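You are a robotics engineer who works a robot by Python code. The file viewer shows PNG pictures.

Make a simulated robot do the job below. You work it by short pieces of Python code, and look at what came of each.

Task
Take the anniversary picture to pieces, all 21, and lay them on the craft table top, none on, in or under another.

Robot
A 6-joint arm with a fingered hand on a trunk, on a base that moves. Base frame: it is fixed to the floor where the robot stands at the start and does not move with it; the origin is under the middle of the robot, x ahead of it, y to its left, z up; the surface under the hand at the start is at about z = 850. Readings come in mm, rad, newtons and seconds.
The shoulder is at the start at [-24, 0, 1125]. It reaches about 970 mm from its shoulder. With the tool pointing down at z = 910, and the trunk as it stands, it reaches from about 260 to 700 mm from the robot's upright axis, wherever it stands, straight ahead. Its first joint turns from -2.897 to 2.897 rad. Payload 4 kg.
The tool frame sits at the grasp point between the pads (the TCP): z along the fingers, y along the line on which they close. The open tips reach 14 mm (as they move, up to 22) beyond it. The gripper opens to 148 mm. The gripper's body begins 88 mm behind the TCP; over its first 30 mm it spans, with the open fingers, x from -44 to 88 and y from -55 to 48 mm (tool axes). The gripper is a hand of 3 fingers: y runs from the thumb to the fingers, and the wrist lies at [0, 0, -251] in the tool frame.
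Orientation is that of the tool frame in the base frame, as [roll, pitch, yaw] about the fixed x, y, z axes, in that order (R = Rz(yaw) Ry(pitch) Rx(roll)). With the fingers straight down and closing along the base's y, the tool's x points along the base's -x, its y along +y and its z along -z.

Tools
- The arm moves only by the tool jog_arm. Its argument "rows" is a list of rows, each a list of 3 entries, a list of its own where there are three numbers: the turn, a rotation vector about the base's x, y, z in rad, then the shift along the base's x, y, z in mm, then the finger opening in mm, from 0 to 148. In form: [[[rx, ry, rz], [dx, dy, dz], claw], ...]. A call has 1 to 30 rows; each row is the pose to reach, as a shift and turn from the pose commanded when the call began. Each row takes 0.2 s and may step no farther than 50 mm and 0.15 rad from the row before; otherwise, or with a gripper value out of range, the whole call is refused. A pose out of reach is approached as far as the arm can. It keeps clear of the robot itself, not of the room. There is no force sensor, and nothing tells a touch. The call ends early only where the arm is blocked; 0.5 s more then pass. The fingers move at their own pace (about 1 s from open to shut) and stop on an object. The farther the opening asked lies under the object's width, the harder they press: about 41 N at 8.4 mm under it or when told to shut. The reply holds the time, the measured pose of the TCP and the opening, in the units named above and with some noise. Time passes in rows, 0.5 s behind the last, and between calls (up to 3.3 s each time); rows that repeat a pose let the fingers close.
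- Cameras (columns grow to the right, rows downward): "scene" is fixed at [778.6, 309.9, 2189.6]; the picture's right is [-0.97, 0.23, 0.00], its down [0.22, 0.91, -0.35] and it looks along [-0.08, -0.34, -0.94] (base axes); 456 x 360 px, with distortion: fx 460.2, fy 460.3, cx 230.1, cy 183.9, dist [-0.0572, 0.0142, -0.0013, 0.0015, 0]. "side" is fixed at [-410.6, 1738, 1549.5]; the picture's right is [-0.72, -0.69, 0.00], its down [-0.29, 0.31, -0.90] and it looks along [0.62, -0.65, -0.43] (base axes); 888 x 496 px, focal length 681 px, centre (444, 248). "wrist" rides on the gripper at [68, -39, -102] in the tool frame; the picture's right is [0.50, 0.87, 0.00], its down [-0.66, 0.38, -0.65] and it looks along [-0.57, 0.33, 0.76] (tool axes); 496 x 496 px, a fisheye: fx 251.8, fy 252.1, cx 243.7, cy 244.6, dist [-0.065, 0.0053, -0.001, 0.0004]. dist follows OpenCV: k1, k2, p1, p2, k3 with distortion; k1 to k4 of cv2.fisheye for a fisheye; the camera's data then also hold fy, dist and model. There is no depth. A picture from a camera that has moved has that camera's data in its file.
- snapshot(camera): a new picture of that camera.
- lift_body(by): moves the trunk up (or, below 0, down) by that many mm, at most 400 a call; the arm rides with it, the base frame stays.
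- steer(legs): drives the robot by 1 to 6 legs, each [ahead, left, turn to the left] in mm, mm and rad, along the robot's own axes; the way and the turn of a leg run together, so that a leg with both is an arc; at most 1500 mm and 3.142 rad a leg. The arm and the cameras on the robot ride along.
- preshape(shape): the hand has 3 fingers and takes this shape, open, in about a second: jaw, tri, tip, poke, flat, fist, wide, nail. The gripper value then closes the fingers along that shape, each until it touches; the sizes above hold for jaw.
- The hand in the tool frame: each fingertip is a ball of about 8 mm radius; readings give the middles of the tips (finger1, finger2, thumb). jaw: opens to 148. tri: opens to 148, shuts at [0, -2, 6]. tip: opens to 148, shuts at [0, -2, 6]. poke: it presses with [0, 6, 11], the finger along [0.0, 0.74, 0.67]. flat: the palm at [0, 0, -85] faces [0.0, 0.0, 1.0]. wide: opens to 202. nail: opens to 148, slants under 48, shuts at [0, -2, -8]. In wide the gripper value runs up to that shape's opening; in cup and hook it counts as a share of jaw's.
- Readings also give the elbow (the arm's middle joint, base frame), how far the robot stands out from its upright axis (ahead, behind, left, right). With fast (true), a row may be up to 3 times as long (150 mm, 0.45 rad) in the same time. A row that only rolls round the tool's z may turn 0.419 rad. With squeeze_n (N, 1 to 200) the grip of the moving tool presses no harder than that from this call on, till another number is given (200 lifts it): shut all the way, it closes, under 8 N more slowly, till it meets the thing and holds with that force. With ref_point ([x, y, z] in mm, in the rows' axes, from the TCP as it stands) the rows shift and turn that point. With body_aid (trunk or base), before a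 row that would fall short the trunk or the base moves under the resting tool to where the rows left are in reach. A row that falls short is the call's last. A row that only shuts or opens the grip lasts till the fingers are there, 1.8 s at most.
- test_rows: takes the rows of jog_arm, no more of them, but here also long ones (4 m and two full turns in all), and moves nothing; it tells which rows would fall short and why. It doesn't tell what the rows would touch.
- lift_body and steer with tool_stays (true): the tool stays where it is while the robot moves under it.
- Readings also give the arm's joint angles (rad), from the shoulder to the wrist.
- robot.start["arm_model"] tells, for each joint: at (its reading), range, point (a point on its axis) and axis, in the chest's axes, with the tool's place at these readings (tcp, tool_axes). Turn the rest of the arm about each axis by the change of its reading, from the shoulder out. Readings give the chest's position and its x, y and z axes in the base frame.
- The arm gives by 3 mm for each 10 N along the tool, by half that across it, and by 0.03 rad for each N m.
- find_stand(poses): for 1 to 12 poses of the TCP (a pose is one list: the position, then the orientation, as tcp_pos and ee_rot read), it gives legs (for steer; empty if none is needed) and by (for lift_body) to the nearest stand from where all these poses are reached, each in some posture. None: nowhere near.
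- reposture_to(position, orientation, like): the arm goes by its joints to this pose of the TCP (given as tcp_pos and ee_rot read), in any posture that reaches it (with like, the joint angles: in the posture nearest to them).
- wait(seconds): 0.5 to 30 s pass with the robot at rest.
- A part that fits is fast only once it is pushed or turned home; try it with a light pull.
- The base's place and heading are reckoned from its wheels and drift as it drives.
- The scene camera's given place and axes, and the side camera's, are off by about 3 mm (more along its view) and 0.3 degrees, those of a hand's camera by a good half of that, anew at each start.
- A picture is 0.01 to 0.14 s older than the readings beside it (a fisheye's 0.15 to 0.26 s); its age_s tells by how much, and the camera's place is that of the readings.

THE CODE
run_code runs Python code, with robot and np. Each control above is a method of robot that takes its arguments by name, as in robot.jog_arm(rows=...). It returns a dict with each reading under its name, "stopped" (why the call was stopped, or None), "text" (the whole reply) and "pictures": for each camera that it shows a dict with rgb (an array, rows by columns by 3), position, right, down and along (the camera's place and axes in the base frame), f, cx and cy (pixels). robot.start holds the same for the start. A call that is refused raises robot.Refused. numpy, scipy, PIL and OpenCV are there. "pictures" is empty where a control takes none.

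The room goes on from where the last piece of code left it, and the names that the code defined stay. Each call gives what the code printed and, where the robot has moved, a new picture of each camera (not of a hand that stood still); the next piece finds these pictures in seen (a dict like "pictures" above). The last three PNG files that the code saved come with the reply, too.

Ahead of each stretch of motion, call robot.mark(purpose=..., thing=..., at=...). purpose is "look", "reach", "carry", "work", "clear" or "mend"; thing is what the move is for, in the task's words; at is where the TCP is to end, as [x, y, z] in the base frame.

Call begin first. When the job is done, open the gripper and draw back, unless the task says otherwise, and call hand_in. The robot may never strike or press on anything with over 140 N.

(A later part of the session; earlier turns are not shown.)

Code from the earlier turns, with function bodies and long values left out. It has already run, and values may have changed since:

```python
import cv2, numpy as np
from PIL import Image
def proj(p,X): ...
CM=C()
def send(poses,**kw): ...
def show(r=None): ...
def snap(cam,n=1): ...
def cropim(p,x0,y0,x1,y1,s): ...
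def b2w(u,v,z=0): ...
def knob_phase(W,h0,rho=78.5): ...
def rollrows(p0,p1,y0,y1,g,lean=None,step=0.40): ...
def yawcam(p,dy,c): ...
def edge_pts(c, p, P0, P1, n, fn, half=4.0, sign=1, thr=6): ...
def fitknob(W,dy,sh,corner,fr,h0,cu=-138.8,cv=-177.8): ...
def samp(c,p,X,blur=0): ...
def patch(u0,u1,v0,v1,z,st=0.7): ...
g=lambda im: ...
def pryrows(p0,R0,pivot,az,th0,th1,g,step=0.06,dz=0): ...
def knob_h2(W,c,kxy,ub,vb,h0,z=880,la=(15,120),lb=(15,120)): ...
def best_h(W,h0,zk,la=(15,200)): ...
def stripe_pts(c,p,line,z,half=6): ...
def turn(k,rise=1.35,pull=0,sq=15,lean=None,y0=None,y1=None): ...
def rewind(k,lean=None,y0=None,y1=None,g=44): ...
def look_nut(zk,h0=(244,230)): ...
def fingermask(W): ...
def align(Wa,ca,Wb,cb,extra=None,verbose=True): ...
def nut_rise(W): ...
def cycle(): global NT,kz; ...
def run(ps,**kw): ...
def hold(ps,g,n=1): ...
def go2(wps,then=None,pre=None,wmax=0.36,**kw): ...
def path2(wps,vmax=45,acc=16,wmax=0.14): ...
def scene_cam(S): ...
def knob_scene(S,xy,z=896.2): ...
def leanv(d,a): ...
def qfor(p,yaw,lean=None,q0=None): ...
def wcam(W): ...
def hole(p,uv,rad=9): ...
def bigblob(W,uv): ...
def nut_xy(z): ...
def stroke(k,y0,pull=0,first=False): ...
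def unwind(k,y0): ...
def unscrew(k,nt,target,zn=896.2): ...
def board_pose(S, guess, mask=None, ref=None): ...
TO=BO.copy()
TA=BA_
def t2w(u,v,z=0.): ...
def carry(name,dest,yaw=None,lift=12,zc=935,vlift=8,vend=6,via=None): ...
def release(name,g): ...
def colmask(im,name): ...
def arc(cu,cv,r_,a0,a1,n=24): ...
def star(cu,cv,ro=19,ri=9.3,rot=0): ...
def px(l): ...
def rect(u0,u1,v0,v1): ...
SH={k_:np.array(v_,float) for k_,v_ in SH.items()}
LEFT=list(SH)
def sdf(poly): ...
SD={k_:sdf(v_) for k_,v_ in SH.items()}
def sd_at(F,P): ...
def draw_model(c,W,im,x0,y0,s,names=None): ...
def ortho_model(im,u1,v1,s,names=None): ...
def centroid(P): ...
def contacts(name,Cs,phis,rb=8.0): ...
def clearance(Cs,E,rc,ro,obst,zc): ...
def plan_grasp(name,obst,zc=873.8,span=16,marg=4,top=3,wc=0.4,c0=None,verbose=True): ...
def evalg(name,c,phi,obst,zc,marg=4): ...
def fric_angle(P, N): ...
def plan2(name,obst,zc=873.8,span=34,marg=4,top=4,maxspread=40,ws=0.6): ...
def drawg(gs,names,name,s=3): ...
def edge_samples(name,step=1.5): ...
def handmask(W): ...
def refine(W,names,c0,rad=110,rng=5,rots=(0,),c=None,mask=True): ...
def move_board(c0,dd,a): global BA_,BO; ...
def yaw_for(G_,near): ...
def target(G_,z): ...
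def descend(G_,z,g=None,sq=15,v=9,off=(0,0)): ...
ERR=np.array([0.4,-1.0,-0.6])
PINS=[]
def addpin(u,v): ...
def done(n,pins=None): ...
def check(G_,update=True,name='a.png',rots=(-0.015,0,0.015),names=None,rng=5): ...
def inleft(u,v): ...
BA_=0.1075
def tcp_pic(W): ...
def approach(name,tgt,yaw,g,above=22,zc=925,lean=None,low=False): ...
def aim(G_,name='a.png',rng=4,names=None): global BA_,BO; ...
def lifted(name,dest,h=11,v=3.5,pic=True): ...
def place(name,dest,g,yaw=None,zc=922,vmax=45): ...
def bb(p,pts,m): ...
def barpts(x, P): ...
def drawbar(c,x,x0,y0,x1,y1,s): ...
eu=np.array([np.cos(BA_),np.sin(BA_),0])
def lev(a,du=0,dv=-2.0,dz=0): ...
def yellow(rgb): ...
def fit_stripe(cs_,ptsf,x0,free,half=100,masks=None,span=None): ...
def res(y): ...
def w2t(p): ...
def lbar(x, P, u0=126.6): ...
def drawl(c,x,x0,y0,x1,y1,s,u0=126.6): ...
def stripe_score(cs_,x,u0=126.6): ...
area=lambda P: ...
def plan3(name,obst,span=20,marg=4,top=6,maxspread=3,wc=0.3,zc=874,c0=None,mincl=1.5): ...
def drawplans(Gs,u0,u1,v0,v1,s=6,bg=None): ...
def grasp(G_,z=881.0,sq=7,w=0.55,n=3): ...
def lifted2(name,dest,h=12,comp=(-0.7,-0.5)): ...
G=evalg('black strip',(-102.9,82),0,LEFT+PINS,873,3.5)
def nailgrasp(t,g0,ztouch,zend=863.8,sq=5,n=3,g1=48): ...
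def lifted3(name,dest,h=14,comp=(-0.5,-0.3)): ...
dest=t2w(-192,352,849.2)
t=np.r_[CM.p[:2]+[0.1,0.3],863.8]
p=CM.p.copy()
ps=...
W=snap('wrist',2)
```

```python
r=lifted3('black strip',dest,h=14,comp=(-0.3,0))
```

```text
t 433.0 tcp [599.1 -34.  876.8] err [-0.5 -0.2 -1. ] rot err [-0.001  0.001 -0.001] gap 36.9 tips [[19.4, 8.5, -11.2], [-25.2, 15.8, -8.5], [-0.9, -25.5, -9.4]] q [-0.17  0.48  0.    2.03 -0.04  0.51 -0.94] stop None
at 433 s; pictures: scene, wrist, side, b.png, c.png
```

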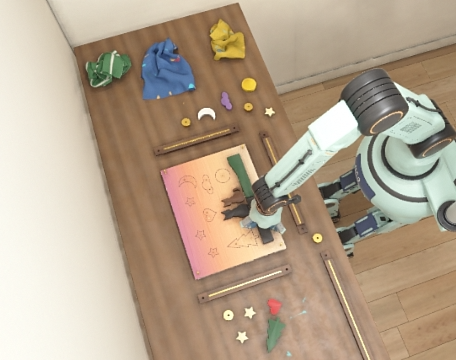

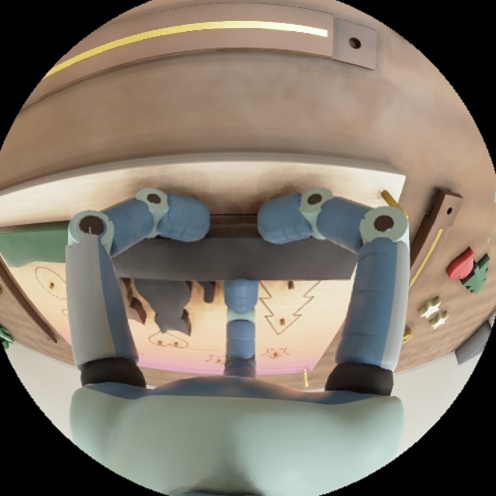

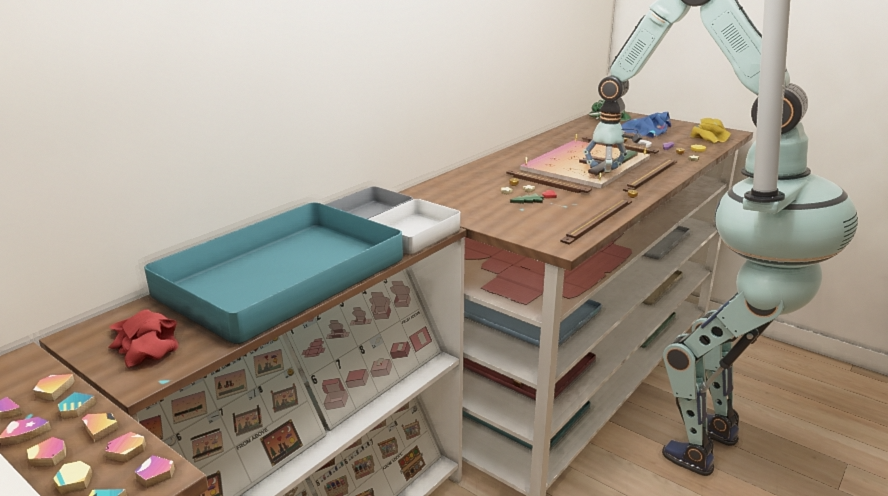

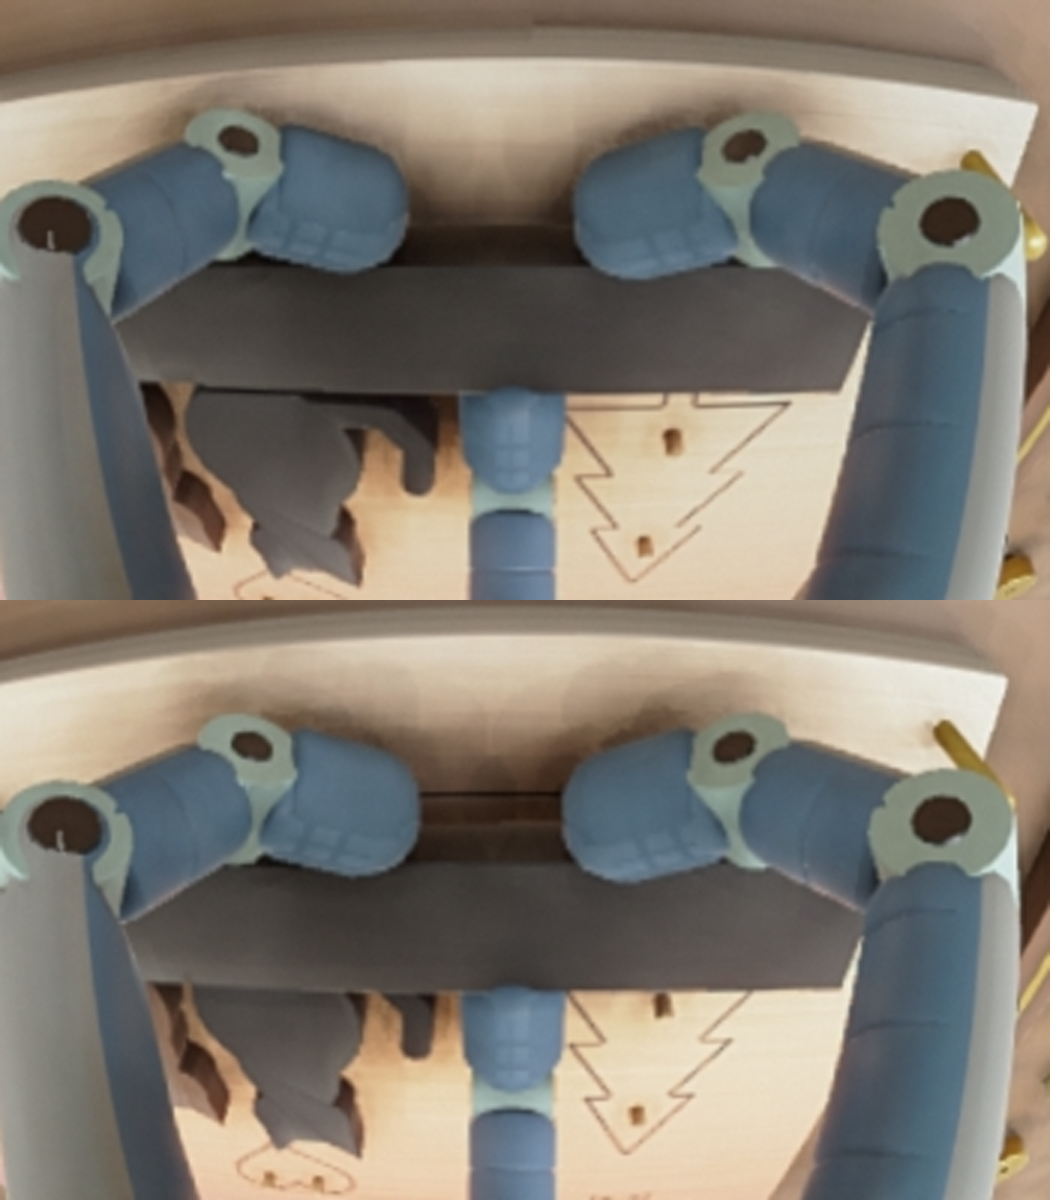

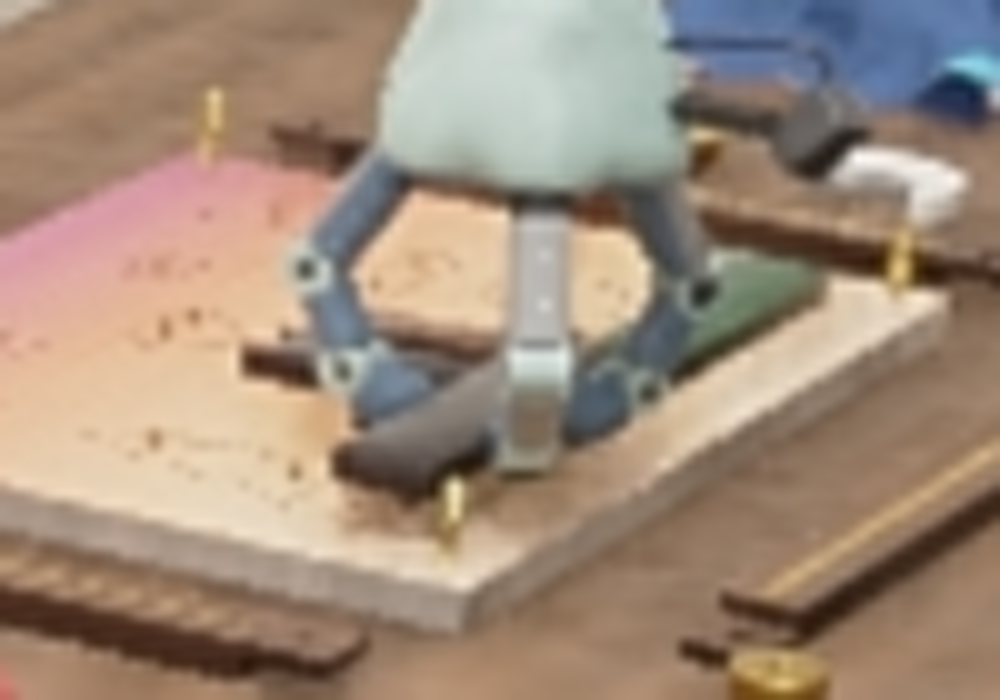

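```python
def place2(name,dest,g,yaw=None,zc=910,vmax=42,up=1.5):
    p=CM.p.copy(); dest=np.array(dest,float); yaw=CM.yaw if yaw is None else yaw
    r=go2([dict(p=[p[0],p[1],zc],b=max(zc-p[2]-8,1),bb=22,v=min(22,vmax)),dict(p=[dest[0],dest[1],zc-4],b=28,ba=36,yaw=yaw,v=vmax),dict(p=dest+[0,0,9],v=min(24,vmax)),dict(p=dest,v=5)]); show()
    W=snap('wrist',1); Image.fromarray(cropim(W,70,130,420,370,3)).save('c.png')
    robot.mark(purpose='clear',thing=name,at=[float(a) for a in CM.p+[0,0,55]])
    r=send([(CM.p+[0,0,up],CM.R,g)]); show(); return r
dest=t2w(-190,352,849.6)
place2('black strip',dest,52,yaw=CM.yaw+(TA-BA_),zc=912)
done('black strip',pins=[(-95,40),(-95,110)])
S=snap('scene',8); cs=scene_cam(S)
def orthot(p,u0,u1,v0,v1,z,s):
    H=int((u1-u0)*s); Wd=int((v1-v0)*s); V,U=np.meshgrid(v1-(np.arange(Wd)+.5)/s,u1-(np.arange(H)+.5)/s)
    c,sn=np.cos(TA),np.sin(TA); P=np.c_[TO[0]+c*U.ravel()-sn*V.ravel(),TO[1]+sn*U.ravel()+c*V.ravel(),np.full(U.size,z)]
    uv=proj(p,P).astype(np.float32); im=cv2.remap(p['rgb'],uv[:,0].reshape(H,Wd),uv[:,1].reshape(H,Wd),cv2.INTER_CUBIC)
    for x in np.arange(np.ceil(u0/50)*50,u1,50):
        r_=int((u1-x)*s); cv2.putText(im,str(int(x)),(2,r_+4),0,0.4,(0,0,255),1)
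        for y in np.arange(np.ceil(v0/50)*50,v1,50): cv2.drawMarker(im,(int((v1-y)*s),r_),(0,255,255),cv2.MARKER_CROSS,5,1)
    for y in np.arange(np.ceil(v0/100)*100,v1,100): cv2.putText(im,str(int(y)),(int((v1-y)*s)-14,12),0,0.4,(0,0,255),1)
    return im
im=orthot(cs,-340,200,-650,680,855,1.1); cv2.circle(im,(int((680-42)*1.1),int((200+552)*1.1)),int(690*1.1),(255,0,0),1); Image.fromarray(im).save('a.png')
Image.fromarray(drawplans([],-145,25,-170,170,s=4,bg=cs)).save('b.png')
```

```text
t 436.0 tcp [498.  227.  848.8] err [ 0.7 -0.9 -0.8] rot err [ 0.001 -0.    -0.002] gap 36.4 tips [[18.5, 8.5, -10.8], [-25.0, 14.9, -9.4], [-0.4, -23.6, -8.0]] q [-0.79  0.62  0.    1.92 -0.19  0.52 -0.18] stop None
t 436.7 tcp [498.  226.5 850.6] err [ 0.7 -1.4 -0.5] rot err [ 0.001 -0.002 -0.002] gap 40.7 tips [[21.8, 9.4, -10.8], [-27.7, 16.1, -7.2], [0.0, -28.0, -8.9]] q [-0.79  0.62  0.    1.92 -0.19  0.52 -0.18] stop None
at 437 s; pictures: scene, wrist, side, c.png, a.png, b.png
```

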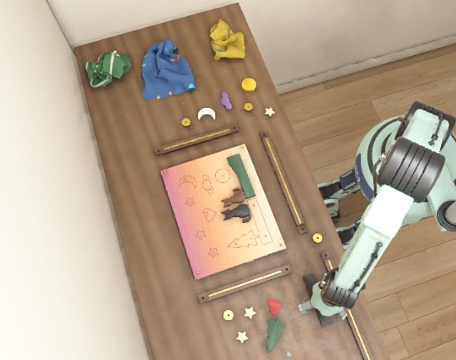

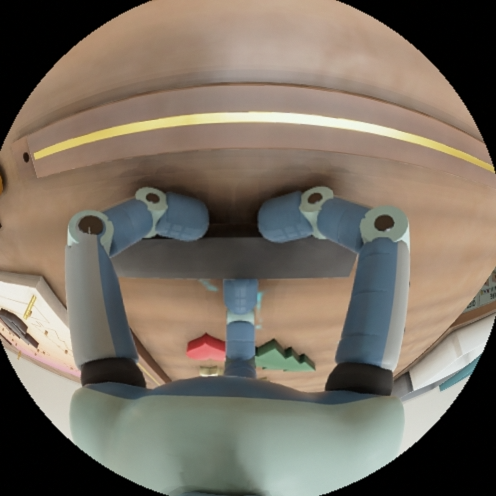

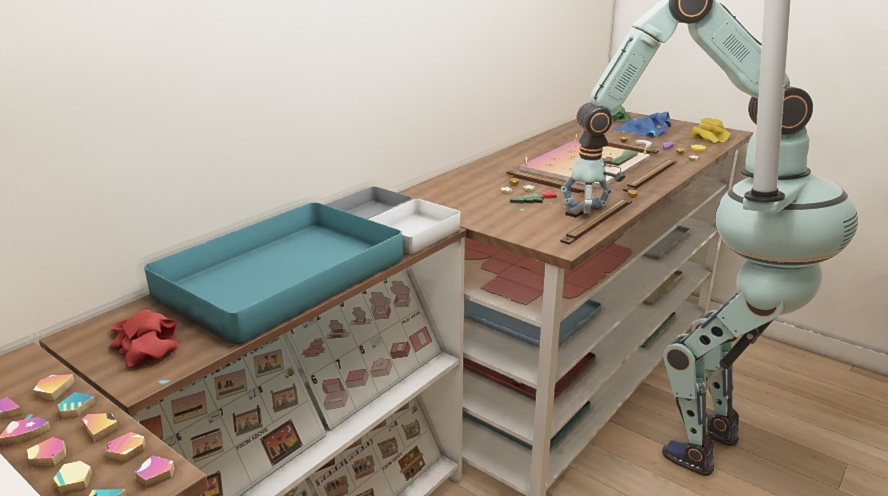

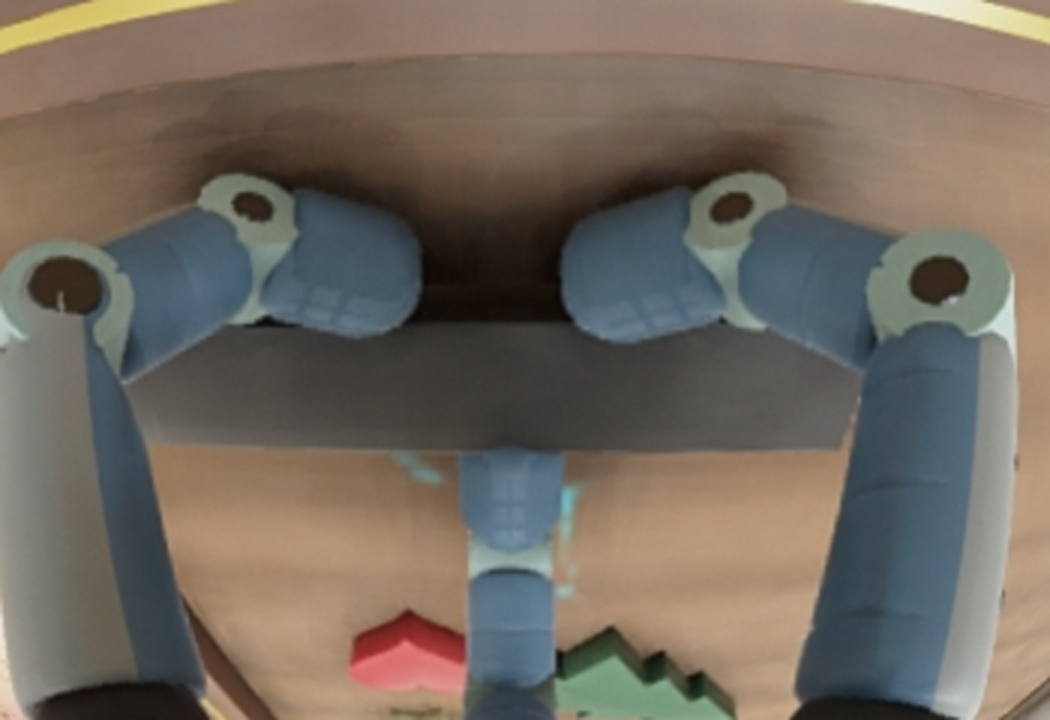

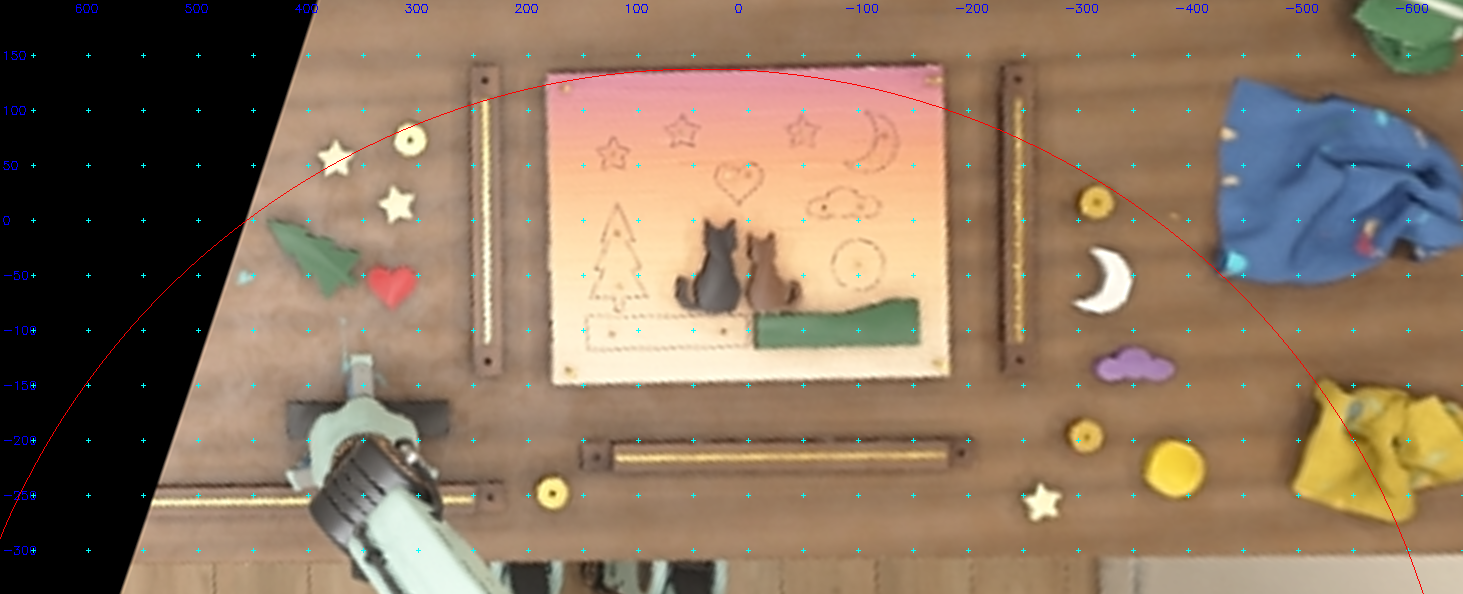

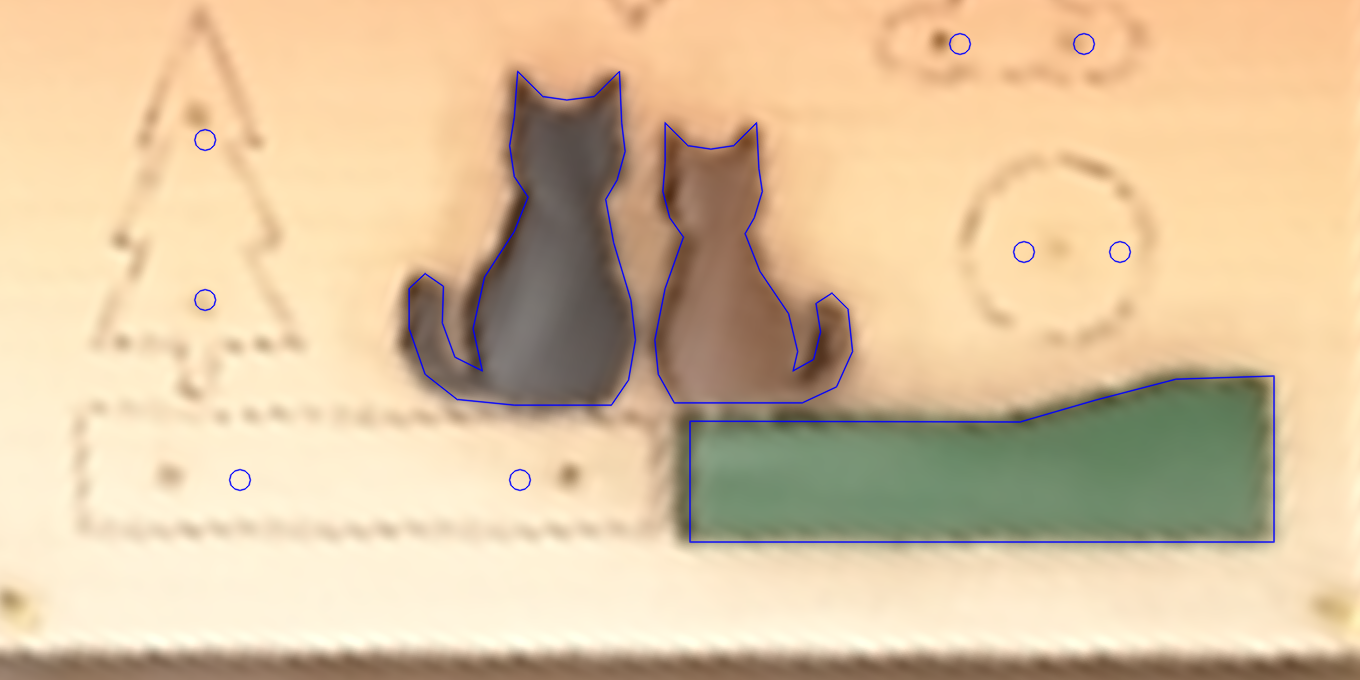

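```python
for n,q in zip(PINS[-2:],[(-95,25),(-95,125)]): SH[n]=np.array(arc(*q,2.6,0,330,12)); SD[n]=sdf(SH[n])
r=send([(CM.p,CM.R,53)]); show()
G=evalg('green strip',(-103.9,-76),0,LEFT+PINS,873,3.5)
yaw=yaw_for(G,CM.yaw); tgt=b2w(*G['c'],863.0)-ERR; print(yaw,tgt)
print(r['finger_gap'])
if r['finger_gap']>48:
    robot.mark(purpose='reach',thing='green strip',at=[float(a) for a in tgt])
    p=CM.p.copy()
    r=go2([dict(p=[p[0],p[1],915],b=25,bb=35,v=25),dict(p=[tgt[0],tgt[1],912],yaw=yaw,g=53,b=12,ba=35,v=45),dict(p=[tgt[0],tgt[1],897],v=12)]); show()
    aim(G,rng=4)
```

```text
t 437.5 tcp [495.7 227.7 855.8] err [-1.6 -0.2  4.7] rot err [ 0.003 -0.012 -0.001] gap 54.0 tips [[30.9, 17.0, -5.2], [-26.7, 15.9, -2.1], [0.0, -34.1, -4.9]] q [-0.79  0.61  0.    1.92 -0.2   0.52 -0.16] stop None
green strip (-103.9, -76) 0 rc [31.5 28.5 28.5] ang [ 0. 60. 60.] clear [17.2 38.4 68.7]
-0.41609877559829883 [ 616.55404259 -190.20903522  863.6       ]
54.0
t 441.2 tcp [ 616.9 -191.7  896.9] err [ 0.3 -1.5 -0.1] rot err [ 0.004 -0.001  0.004] gap 52.8 tips [[30.9, 17.0, -5.2], [-30.1, 16.7, -5.2], [0.0, -34.1, -4.9]] q [ 0.18  0.46  0.    1.97  0.05  0.59 -1.37] stop None
board shift [ 0.5  -1.25] 0 score 1.61 224
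cmd by hand camera [ 617.3 -191.8] by scene camera [ 616.6 -190.2] now [ 616.6 -190.2  897. ] tcp in picture [ 616.8 -190.8  897.8]
at 441 s; pictures: scene, wrist, side, a.png
```

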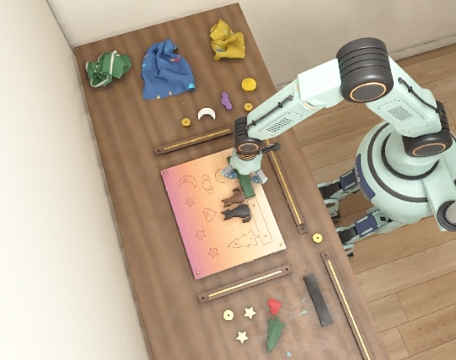

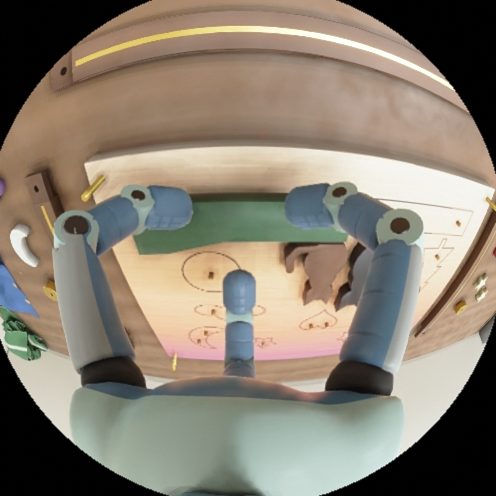

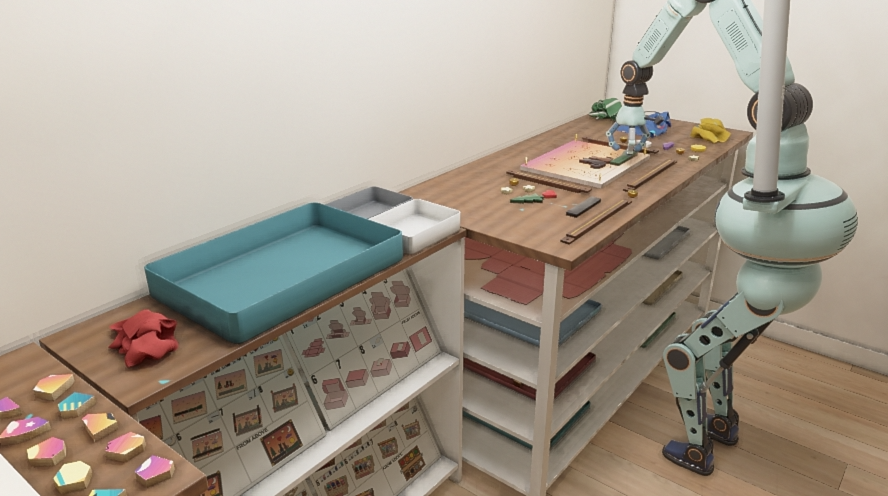

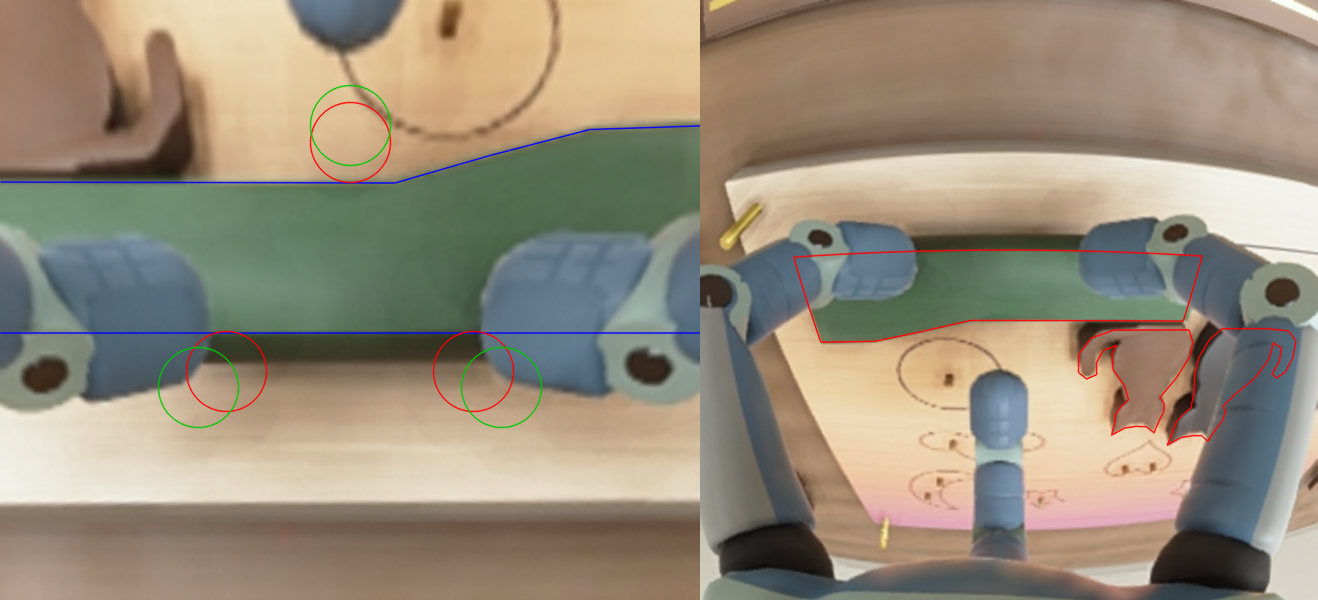

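```python
t=0.55*G['rel']+0.45*G['abs']
W=nailgrasp(t,53,869.0,zend=864.2,sq=11,n=5)
dest=t2w(-190,533,849.8)
r=lifted3('green strip',dest,h=14,comp=(-0.3,-0.2))
```

```text
t 444.2 tcp [ 616.6 -193.6  865.7] err [-0.4 -2.5  1.5] rot err [-0.003  0.    -0.002] gap 41.2 tips [[22.5, 10.1, -11.2], [-25.2, 15.7, -9.3], [0.3, -26.9, -9.3]] q [ 0.18  0.53  0.    1.97  0.04  0.52 -1.36] stop None
t 445.8 tcp [ 616.6 -192.5  878.2] err [-0.1 -1.2  0. ] rot err [0.001 0.002 0.001] gap 37.1 tips [[21.2, 9.0, -11.2], [-24.6, 15.9, -9.1], [-0.2, -22.4, -8.5]] q [ 0.18  0.5   0.    1.97  0.04  0.55 -1.37] stop None
at 446 s; pictures: scene, wrist, side, a.png, b.png, c.png
```

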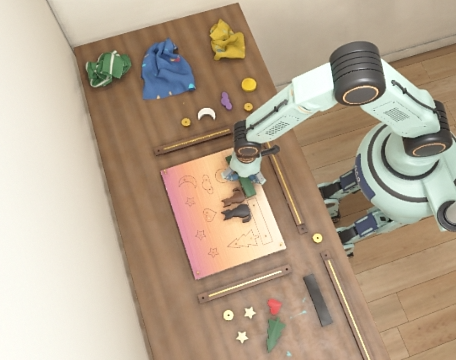

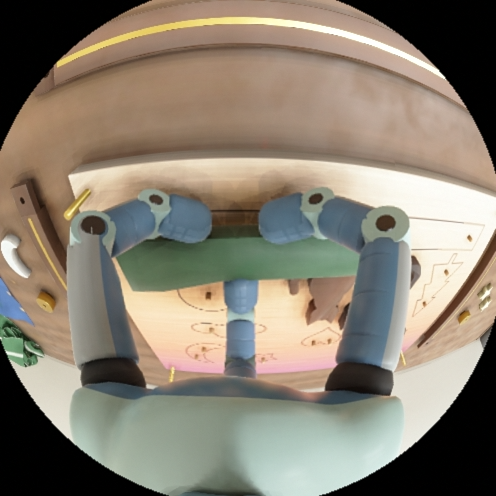

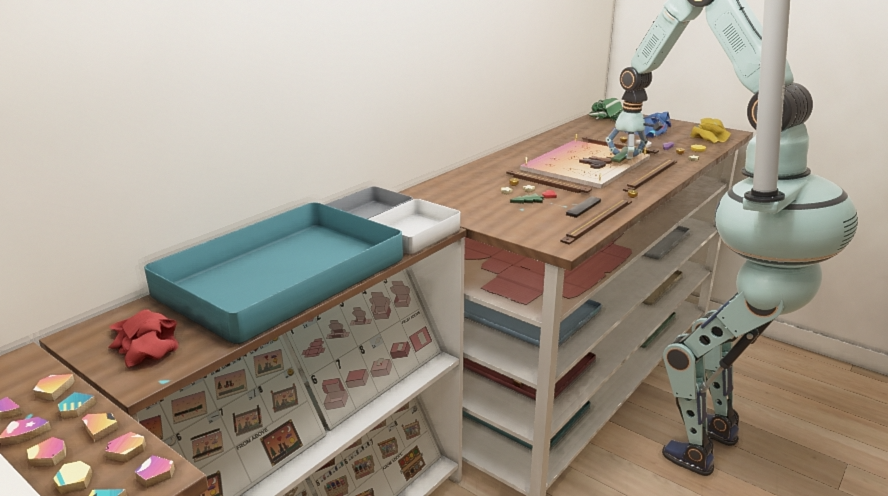

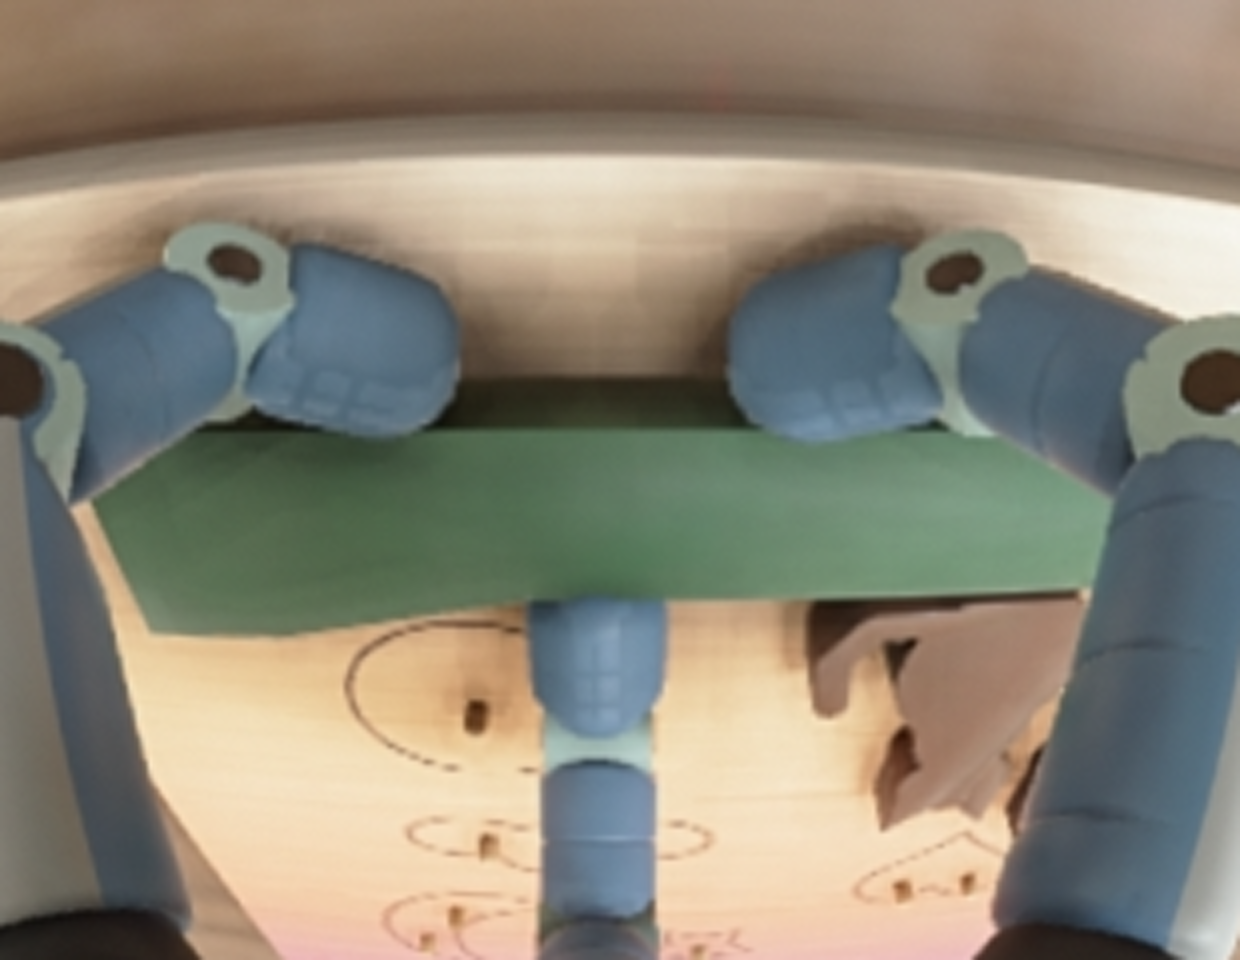

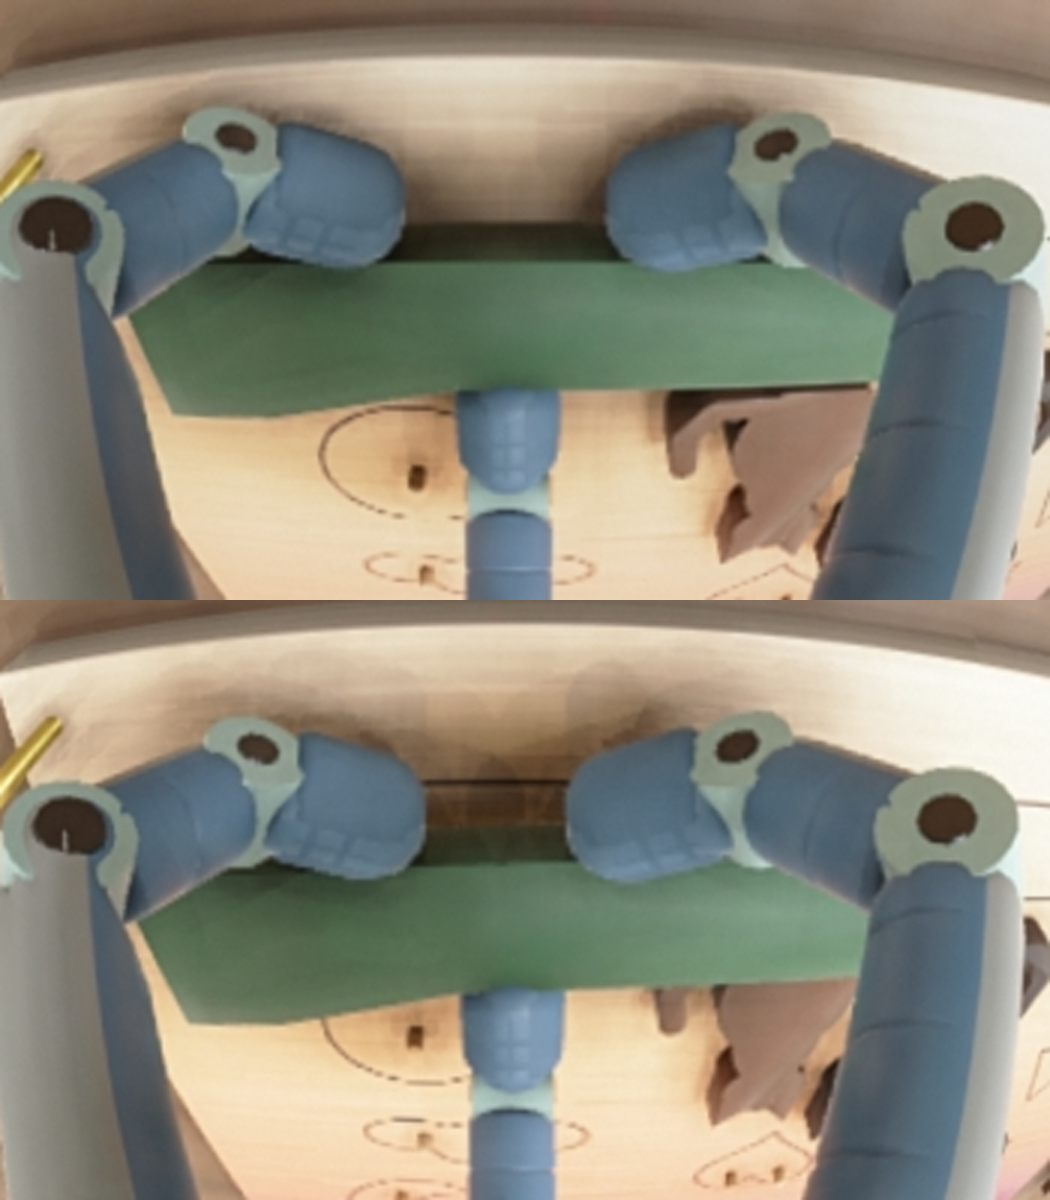

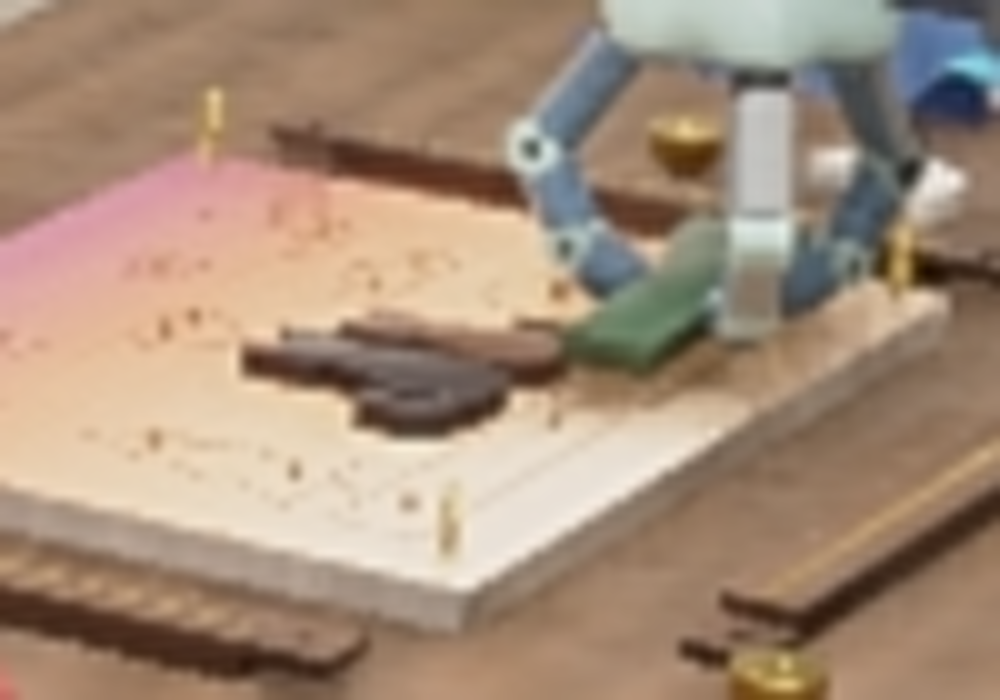

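```python
import inspect
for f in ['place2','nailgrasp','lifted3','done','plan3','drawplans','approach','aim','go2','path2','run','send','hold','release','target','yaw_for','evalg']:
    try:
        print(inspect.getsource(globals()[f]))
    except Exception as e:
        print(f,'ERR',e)
print(CM.__dict__)
print(dest)
```

```text
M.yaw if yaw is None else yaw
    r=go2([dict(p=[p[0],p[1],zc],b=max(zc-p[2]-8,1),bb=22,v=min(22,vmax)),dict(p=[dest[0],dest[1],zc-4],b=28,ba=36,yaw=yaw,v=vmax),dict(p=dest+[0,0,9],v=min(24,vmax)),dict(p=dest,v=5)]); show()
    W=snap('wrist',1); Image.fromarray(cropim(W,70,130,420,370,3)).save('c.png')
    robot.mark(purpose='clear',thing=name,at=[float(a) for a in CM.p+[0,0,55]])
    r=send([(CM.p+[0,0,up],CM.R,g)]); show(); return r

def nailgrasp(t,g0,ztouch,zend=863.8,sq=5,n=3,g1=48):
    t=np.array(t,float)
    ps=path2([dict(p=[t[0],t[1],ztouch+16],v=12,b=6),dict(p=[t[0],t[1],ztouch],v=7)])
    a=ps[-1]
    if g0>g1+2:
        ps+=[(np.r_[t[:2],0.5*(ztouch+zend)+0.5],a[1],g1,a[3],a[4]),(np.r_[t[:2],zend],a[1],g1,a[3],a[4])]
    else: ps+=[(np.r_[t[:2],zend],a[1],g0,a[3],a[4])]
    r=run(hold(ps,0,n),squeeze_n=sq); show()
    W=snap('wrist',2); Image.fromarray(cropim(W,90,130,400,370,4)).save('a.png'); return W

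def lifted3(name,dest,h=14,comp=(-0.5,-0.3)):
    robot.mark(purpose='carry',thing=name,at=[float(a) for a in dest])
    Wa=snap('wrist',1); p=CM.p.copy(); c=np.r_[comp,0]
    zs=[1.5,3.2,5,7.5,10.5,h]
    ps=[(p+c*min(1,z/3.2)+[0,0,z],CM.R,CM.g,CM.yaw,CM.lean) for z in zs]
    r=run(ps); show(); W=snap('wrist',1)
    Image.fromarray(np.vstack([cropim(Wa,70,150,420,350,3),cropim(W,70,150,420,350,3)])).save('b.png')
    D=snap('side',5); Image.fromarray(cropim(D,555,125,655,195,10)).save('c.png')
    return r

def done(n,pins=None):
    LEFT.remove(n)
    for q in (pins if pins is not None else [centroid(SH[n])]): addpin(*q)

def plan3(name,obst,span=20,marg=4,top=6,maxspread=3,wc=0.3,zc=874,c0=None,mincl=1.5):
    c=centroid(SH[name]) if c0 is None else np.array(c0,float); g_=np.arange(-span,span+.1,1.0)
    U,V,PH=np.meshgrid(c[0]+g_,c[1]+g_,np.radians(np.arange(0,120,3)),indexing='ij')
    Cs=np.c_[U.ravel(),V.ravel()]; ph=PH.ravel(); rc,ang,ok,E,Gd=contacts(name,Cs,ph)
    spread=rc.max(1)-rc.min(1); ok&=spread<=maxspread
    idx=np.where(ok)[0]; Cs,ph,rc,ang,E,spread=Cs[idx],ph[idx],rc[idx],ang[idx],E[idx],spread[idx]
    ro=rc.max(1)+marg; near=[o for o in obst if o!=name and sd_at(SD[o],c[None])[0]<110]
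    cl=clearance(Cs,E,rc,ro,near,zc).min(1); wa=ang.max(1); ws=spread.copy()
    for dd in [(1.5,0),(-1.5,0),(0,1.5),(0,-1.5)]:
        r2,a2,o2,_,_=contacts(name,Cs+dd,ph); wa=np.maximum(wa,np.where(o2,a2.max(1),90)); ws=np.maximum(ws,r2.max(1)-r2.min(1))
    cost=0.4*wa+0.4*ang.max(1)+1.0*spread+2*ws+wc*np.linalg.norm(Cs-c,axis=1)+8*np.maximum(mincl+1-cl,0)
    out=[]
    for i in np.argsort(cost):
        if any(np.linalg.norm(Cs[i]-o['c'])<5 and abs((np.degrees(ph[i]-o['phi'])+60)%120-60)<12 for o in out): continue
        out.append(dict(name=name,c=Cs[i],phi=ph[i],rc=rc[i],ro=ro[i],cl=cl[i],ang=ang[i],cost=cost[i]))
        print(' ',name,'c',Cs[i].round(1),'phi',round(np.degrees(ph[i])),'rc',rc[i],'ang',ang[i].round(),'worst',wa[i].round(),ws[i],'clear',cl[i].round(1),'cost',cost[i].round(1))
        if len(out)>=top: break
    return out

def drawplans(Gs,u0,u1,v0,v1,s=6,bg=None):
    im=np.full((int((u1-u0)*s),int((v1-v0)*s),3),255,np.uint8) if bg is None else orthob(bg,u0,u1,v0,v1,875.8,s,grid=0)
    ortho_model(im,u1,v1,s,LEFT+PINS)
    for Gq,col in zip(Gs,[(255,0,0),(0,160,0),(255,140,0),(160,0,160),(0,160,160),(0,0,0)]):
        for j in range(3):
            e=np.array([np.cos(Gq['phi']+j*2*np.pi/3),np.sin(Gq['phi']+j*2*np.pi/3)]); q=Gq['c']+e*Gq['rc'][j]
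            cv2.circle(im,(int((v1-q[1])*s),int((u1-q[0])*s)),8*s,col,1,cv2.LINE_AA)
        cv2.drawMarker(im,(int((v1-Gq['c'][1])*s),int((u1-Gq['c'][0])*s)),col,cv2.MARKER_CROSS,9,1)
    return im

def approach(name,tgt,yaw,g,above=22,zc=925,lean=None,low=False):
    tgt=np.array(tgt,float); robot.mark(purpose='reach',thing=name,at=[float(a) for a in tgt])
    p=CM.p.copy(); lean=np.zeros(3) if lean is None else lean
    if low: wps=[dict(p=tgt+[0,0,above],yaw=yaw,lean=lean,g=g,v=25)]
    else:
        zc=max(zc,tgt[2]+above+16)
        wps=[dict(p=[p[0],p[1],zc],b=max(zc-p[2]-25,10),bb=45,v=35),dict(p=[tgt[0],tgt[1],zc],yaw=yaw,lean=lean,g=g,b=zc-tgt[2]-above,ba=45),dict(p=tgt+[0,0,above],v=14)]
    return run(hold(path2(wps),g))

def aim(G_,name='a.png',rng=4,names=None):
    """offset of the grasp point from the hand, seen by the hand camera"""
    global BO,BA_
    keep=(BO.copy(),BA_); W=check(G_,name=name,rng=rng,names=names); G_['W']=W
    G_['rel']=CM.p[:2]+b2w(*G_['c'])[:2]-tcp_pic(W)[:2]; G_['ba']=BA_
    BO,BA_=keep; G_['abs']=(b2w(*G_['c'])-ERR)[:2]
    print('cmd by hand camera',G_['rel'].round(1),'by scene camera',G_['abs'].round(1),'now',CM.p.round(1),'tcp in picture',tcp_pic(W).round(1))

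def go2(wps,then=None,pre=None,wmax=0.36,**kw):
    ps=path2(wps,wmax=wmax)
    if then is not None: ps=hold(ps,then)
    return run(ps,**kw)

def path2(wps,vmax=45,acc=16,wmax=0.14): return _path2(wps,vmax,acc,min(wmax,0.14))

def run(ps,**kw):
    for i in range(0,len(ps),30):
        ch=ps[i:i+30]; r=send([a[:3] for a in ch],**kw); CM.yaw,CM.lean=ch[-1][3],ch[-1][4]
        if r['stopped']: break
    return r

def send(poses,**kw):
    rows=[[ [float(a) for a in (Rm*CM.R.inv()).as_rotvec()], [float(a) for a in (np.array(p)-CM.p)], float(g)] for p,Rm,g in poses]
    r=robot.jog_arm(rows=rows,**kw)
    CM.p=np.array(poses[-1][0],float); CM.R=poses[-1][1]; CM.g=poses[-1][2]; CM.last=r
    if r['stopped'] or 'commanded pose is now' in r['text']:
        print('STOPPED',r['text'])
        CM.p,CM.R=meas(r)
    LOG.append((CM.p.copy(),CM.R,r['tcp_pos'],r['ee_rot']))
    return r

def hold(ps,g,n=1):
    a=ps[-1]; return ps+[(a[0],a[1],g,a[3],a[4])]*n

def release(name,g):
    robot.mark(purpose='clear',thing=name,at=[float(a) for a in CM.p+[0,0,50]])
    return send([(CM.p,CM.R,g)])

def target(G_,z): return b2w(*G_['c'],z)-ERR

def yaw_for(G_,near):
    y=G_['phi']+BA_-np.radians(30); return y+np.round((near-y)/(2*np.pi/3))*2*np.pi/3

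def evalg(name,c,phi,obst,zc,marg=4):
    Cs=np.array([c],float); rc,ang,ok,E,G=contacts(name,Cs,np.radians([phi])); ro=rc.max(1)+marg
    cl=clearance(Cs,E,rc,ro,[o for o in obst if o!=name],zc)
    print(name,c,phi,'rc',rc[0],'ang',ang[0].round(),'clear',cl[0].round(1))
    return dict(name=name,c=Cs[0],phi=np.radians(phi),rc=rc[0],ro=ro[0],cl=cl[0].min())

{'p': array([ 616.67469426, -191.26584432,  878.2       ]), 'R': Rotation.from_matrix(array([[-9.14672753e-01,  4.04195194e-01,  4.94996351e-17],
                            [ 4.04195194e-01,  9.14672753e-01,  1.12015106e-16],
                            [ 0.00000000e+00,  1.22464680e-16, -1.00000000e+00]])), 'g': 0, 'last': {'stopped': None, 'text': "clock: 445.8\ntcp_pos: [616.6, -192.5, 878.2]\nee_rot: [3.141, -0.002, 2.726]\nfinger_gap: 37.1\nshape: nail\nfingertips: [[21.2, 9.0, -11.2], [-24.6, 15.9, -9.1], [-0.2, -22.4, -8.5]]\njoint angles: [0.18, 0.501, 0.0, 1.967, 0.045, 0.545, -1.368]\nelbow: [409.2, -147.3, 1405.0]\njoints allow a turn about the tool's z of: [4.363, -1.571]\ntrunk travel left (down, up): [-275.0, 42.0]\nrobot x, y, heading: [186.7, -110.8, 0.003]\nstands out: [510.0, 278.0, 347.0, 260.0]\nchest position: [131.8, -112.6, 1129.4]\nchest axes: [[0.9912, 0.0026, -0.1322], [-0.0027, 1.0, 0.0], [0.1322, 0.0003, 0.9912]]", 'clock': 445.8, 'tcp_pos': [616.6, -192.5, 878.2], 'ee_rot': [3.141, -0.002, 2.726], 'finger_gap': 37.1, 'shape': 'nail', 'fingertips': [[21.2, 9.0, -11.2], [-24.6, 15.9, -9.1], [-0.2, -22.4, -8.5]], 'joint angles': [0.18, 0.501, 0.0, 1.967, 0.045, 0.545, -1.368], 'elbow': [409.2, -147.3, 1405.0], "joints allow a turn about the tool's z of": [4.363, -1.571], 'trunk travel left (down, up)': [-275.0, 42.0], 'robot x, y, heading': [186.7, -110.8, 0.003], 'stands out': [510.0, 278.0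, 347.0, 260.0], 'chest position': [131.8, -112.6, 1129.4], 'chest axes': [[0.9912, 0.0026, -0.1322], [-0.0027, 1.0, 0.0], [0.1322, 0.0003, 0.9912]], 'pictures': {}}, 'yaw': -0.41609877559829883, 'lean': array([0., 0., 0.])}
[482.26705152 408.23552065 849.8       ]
at 446 s; pictures: none, as the robot has not moved
```

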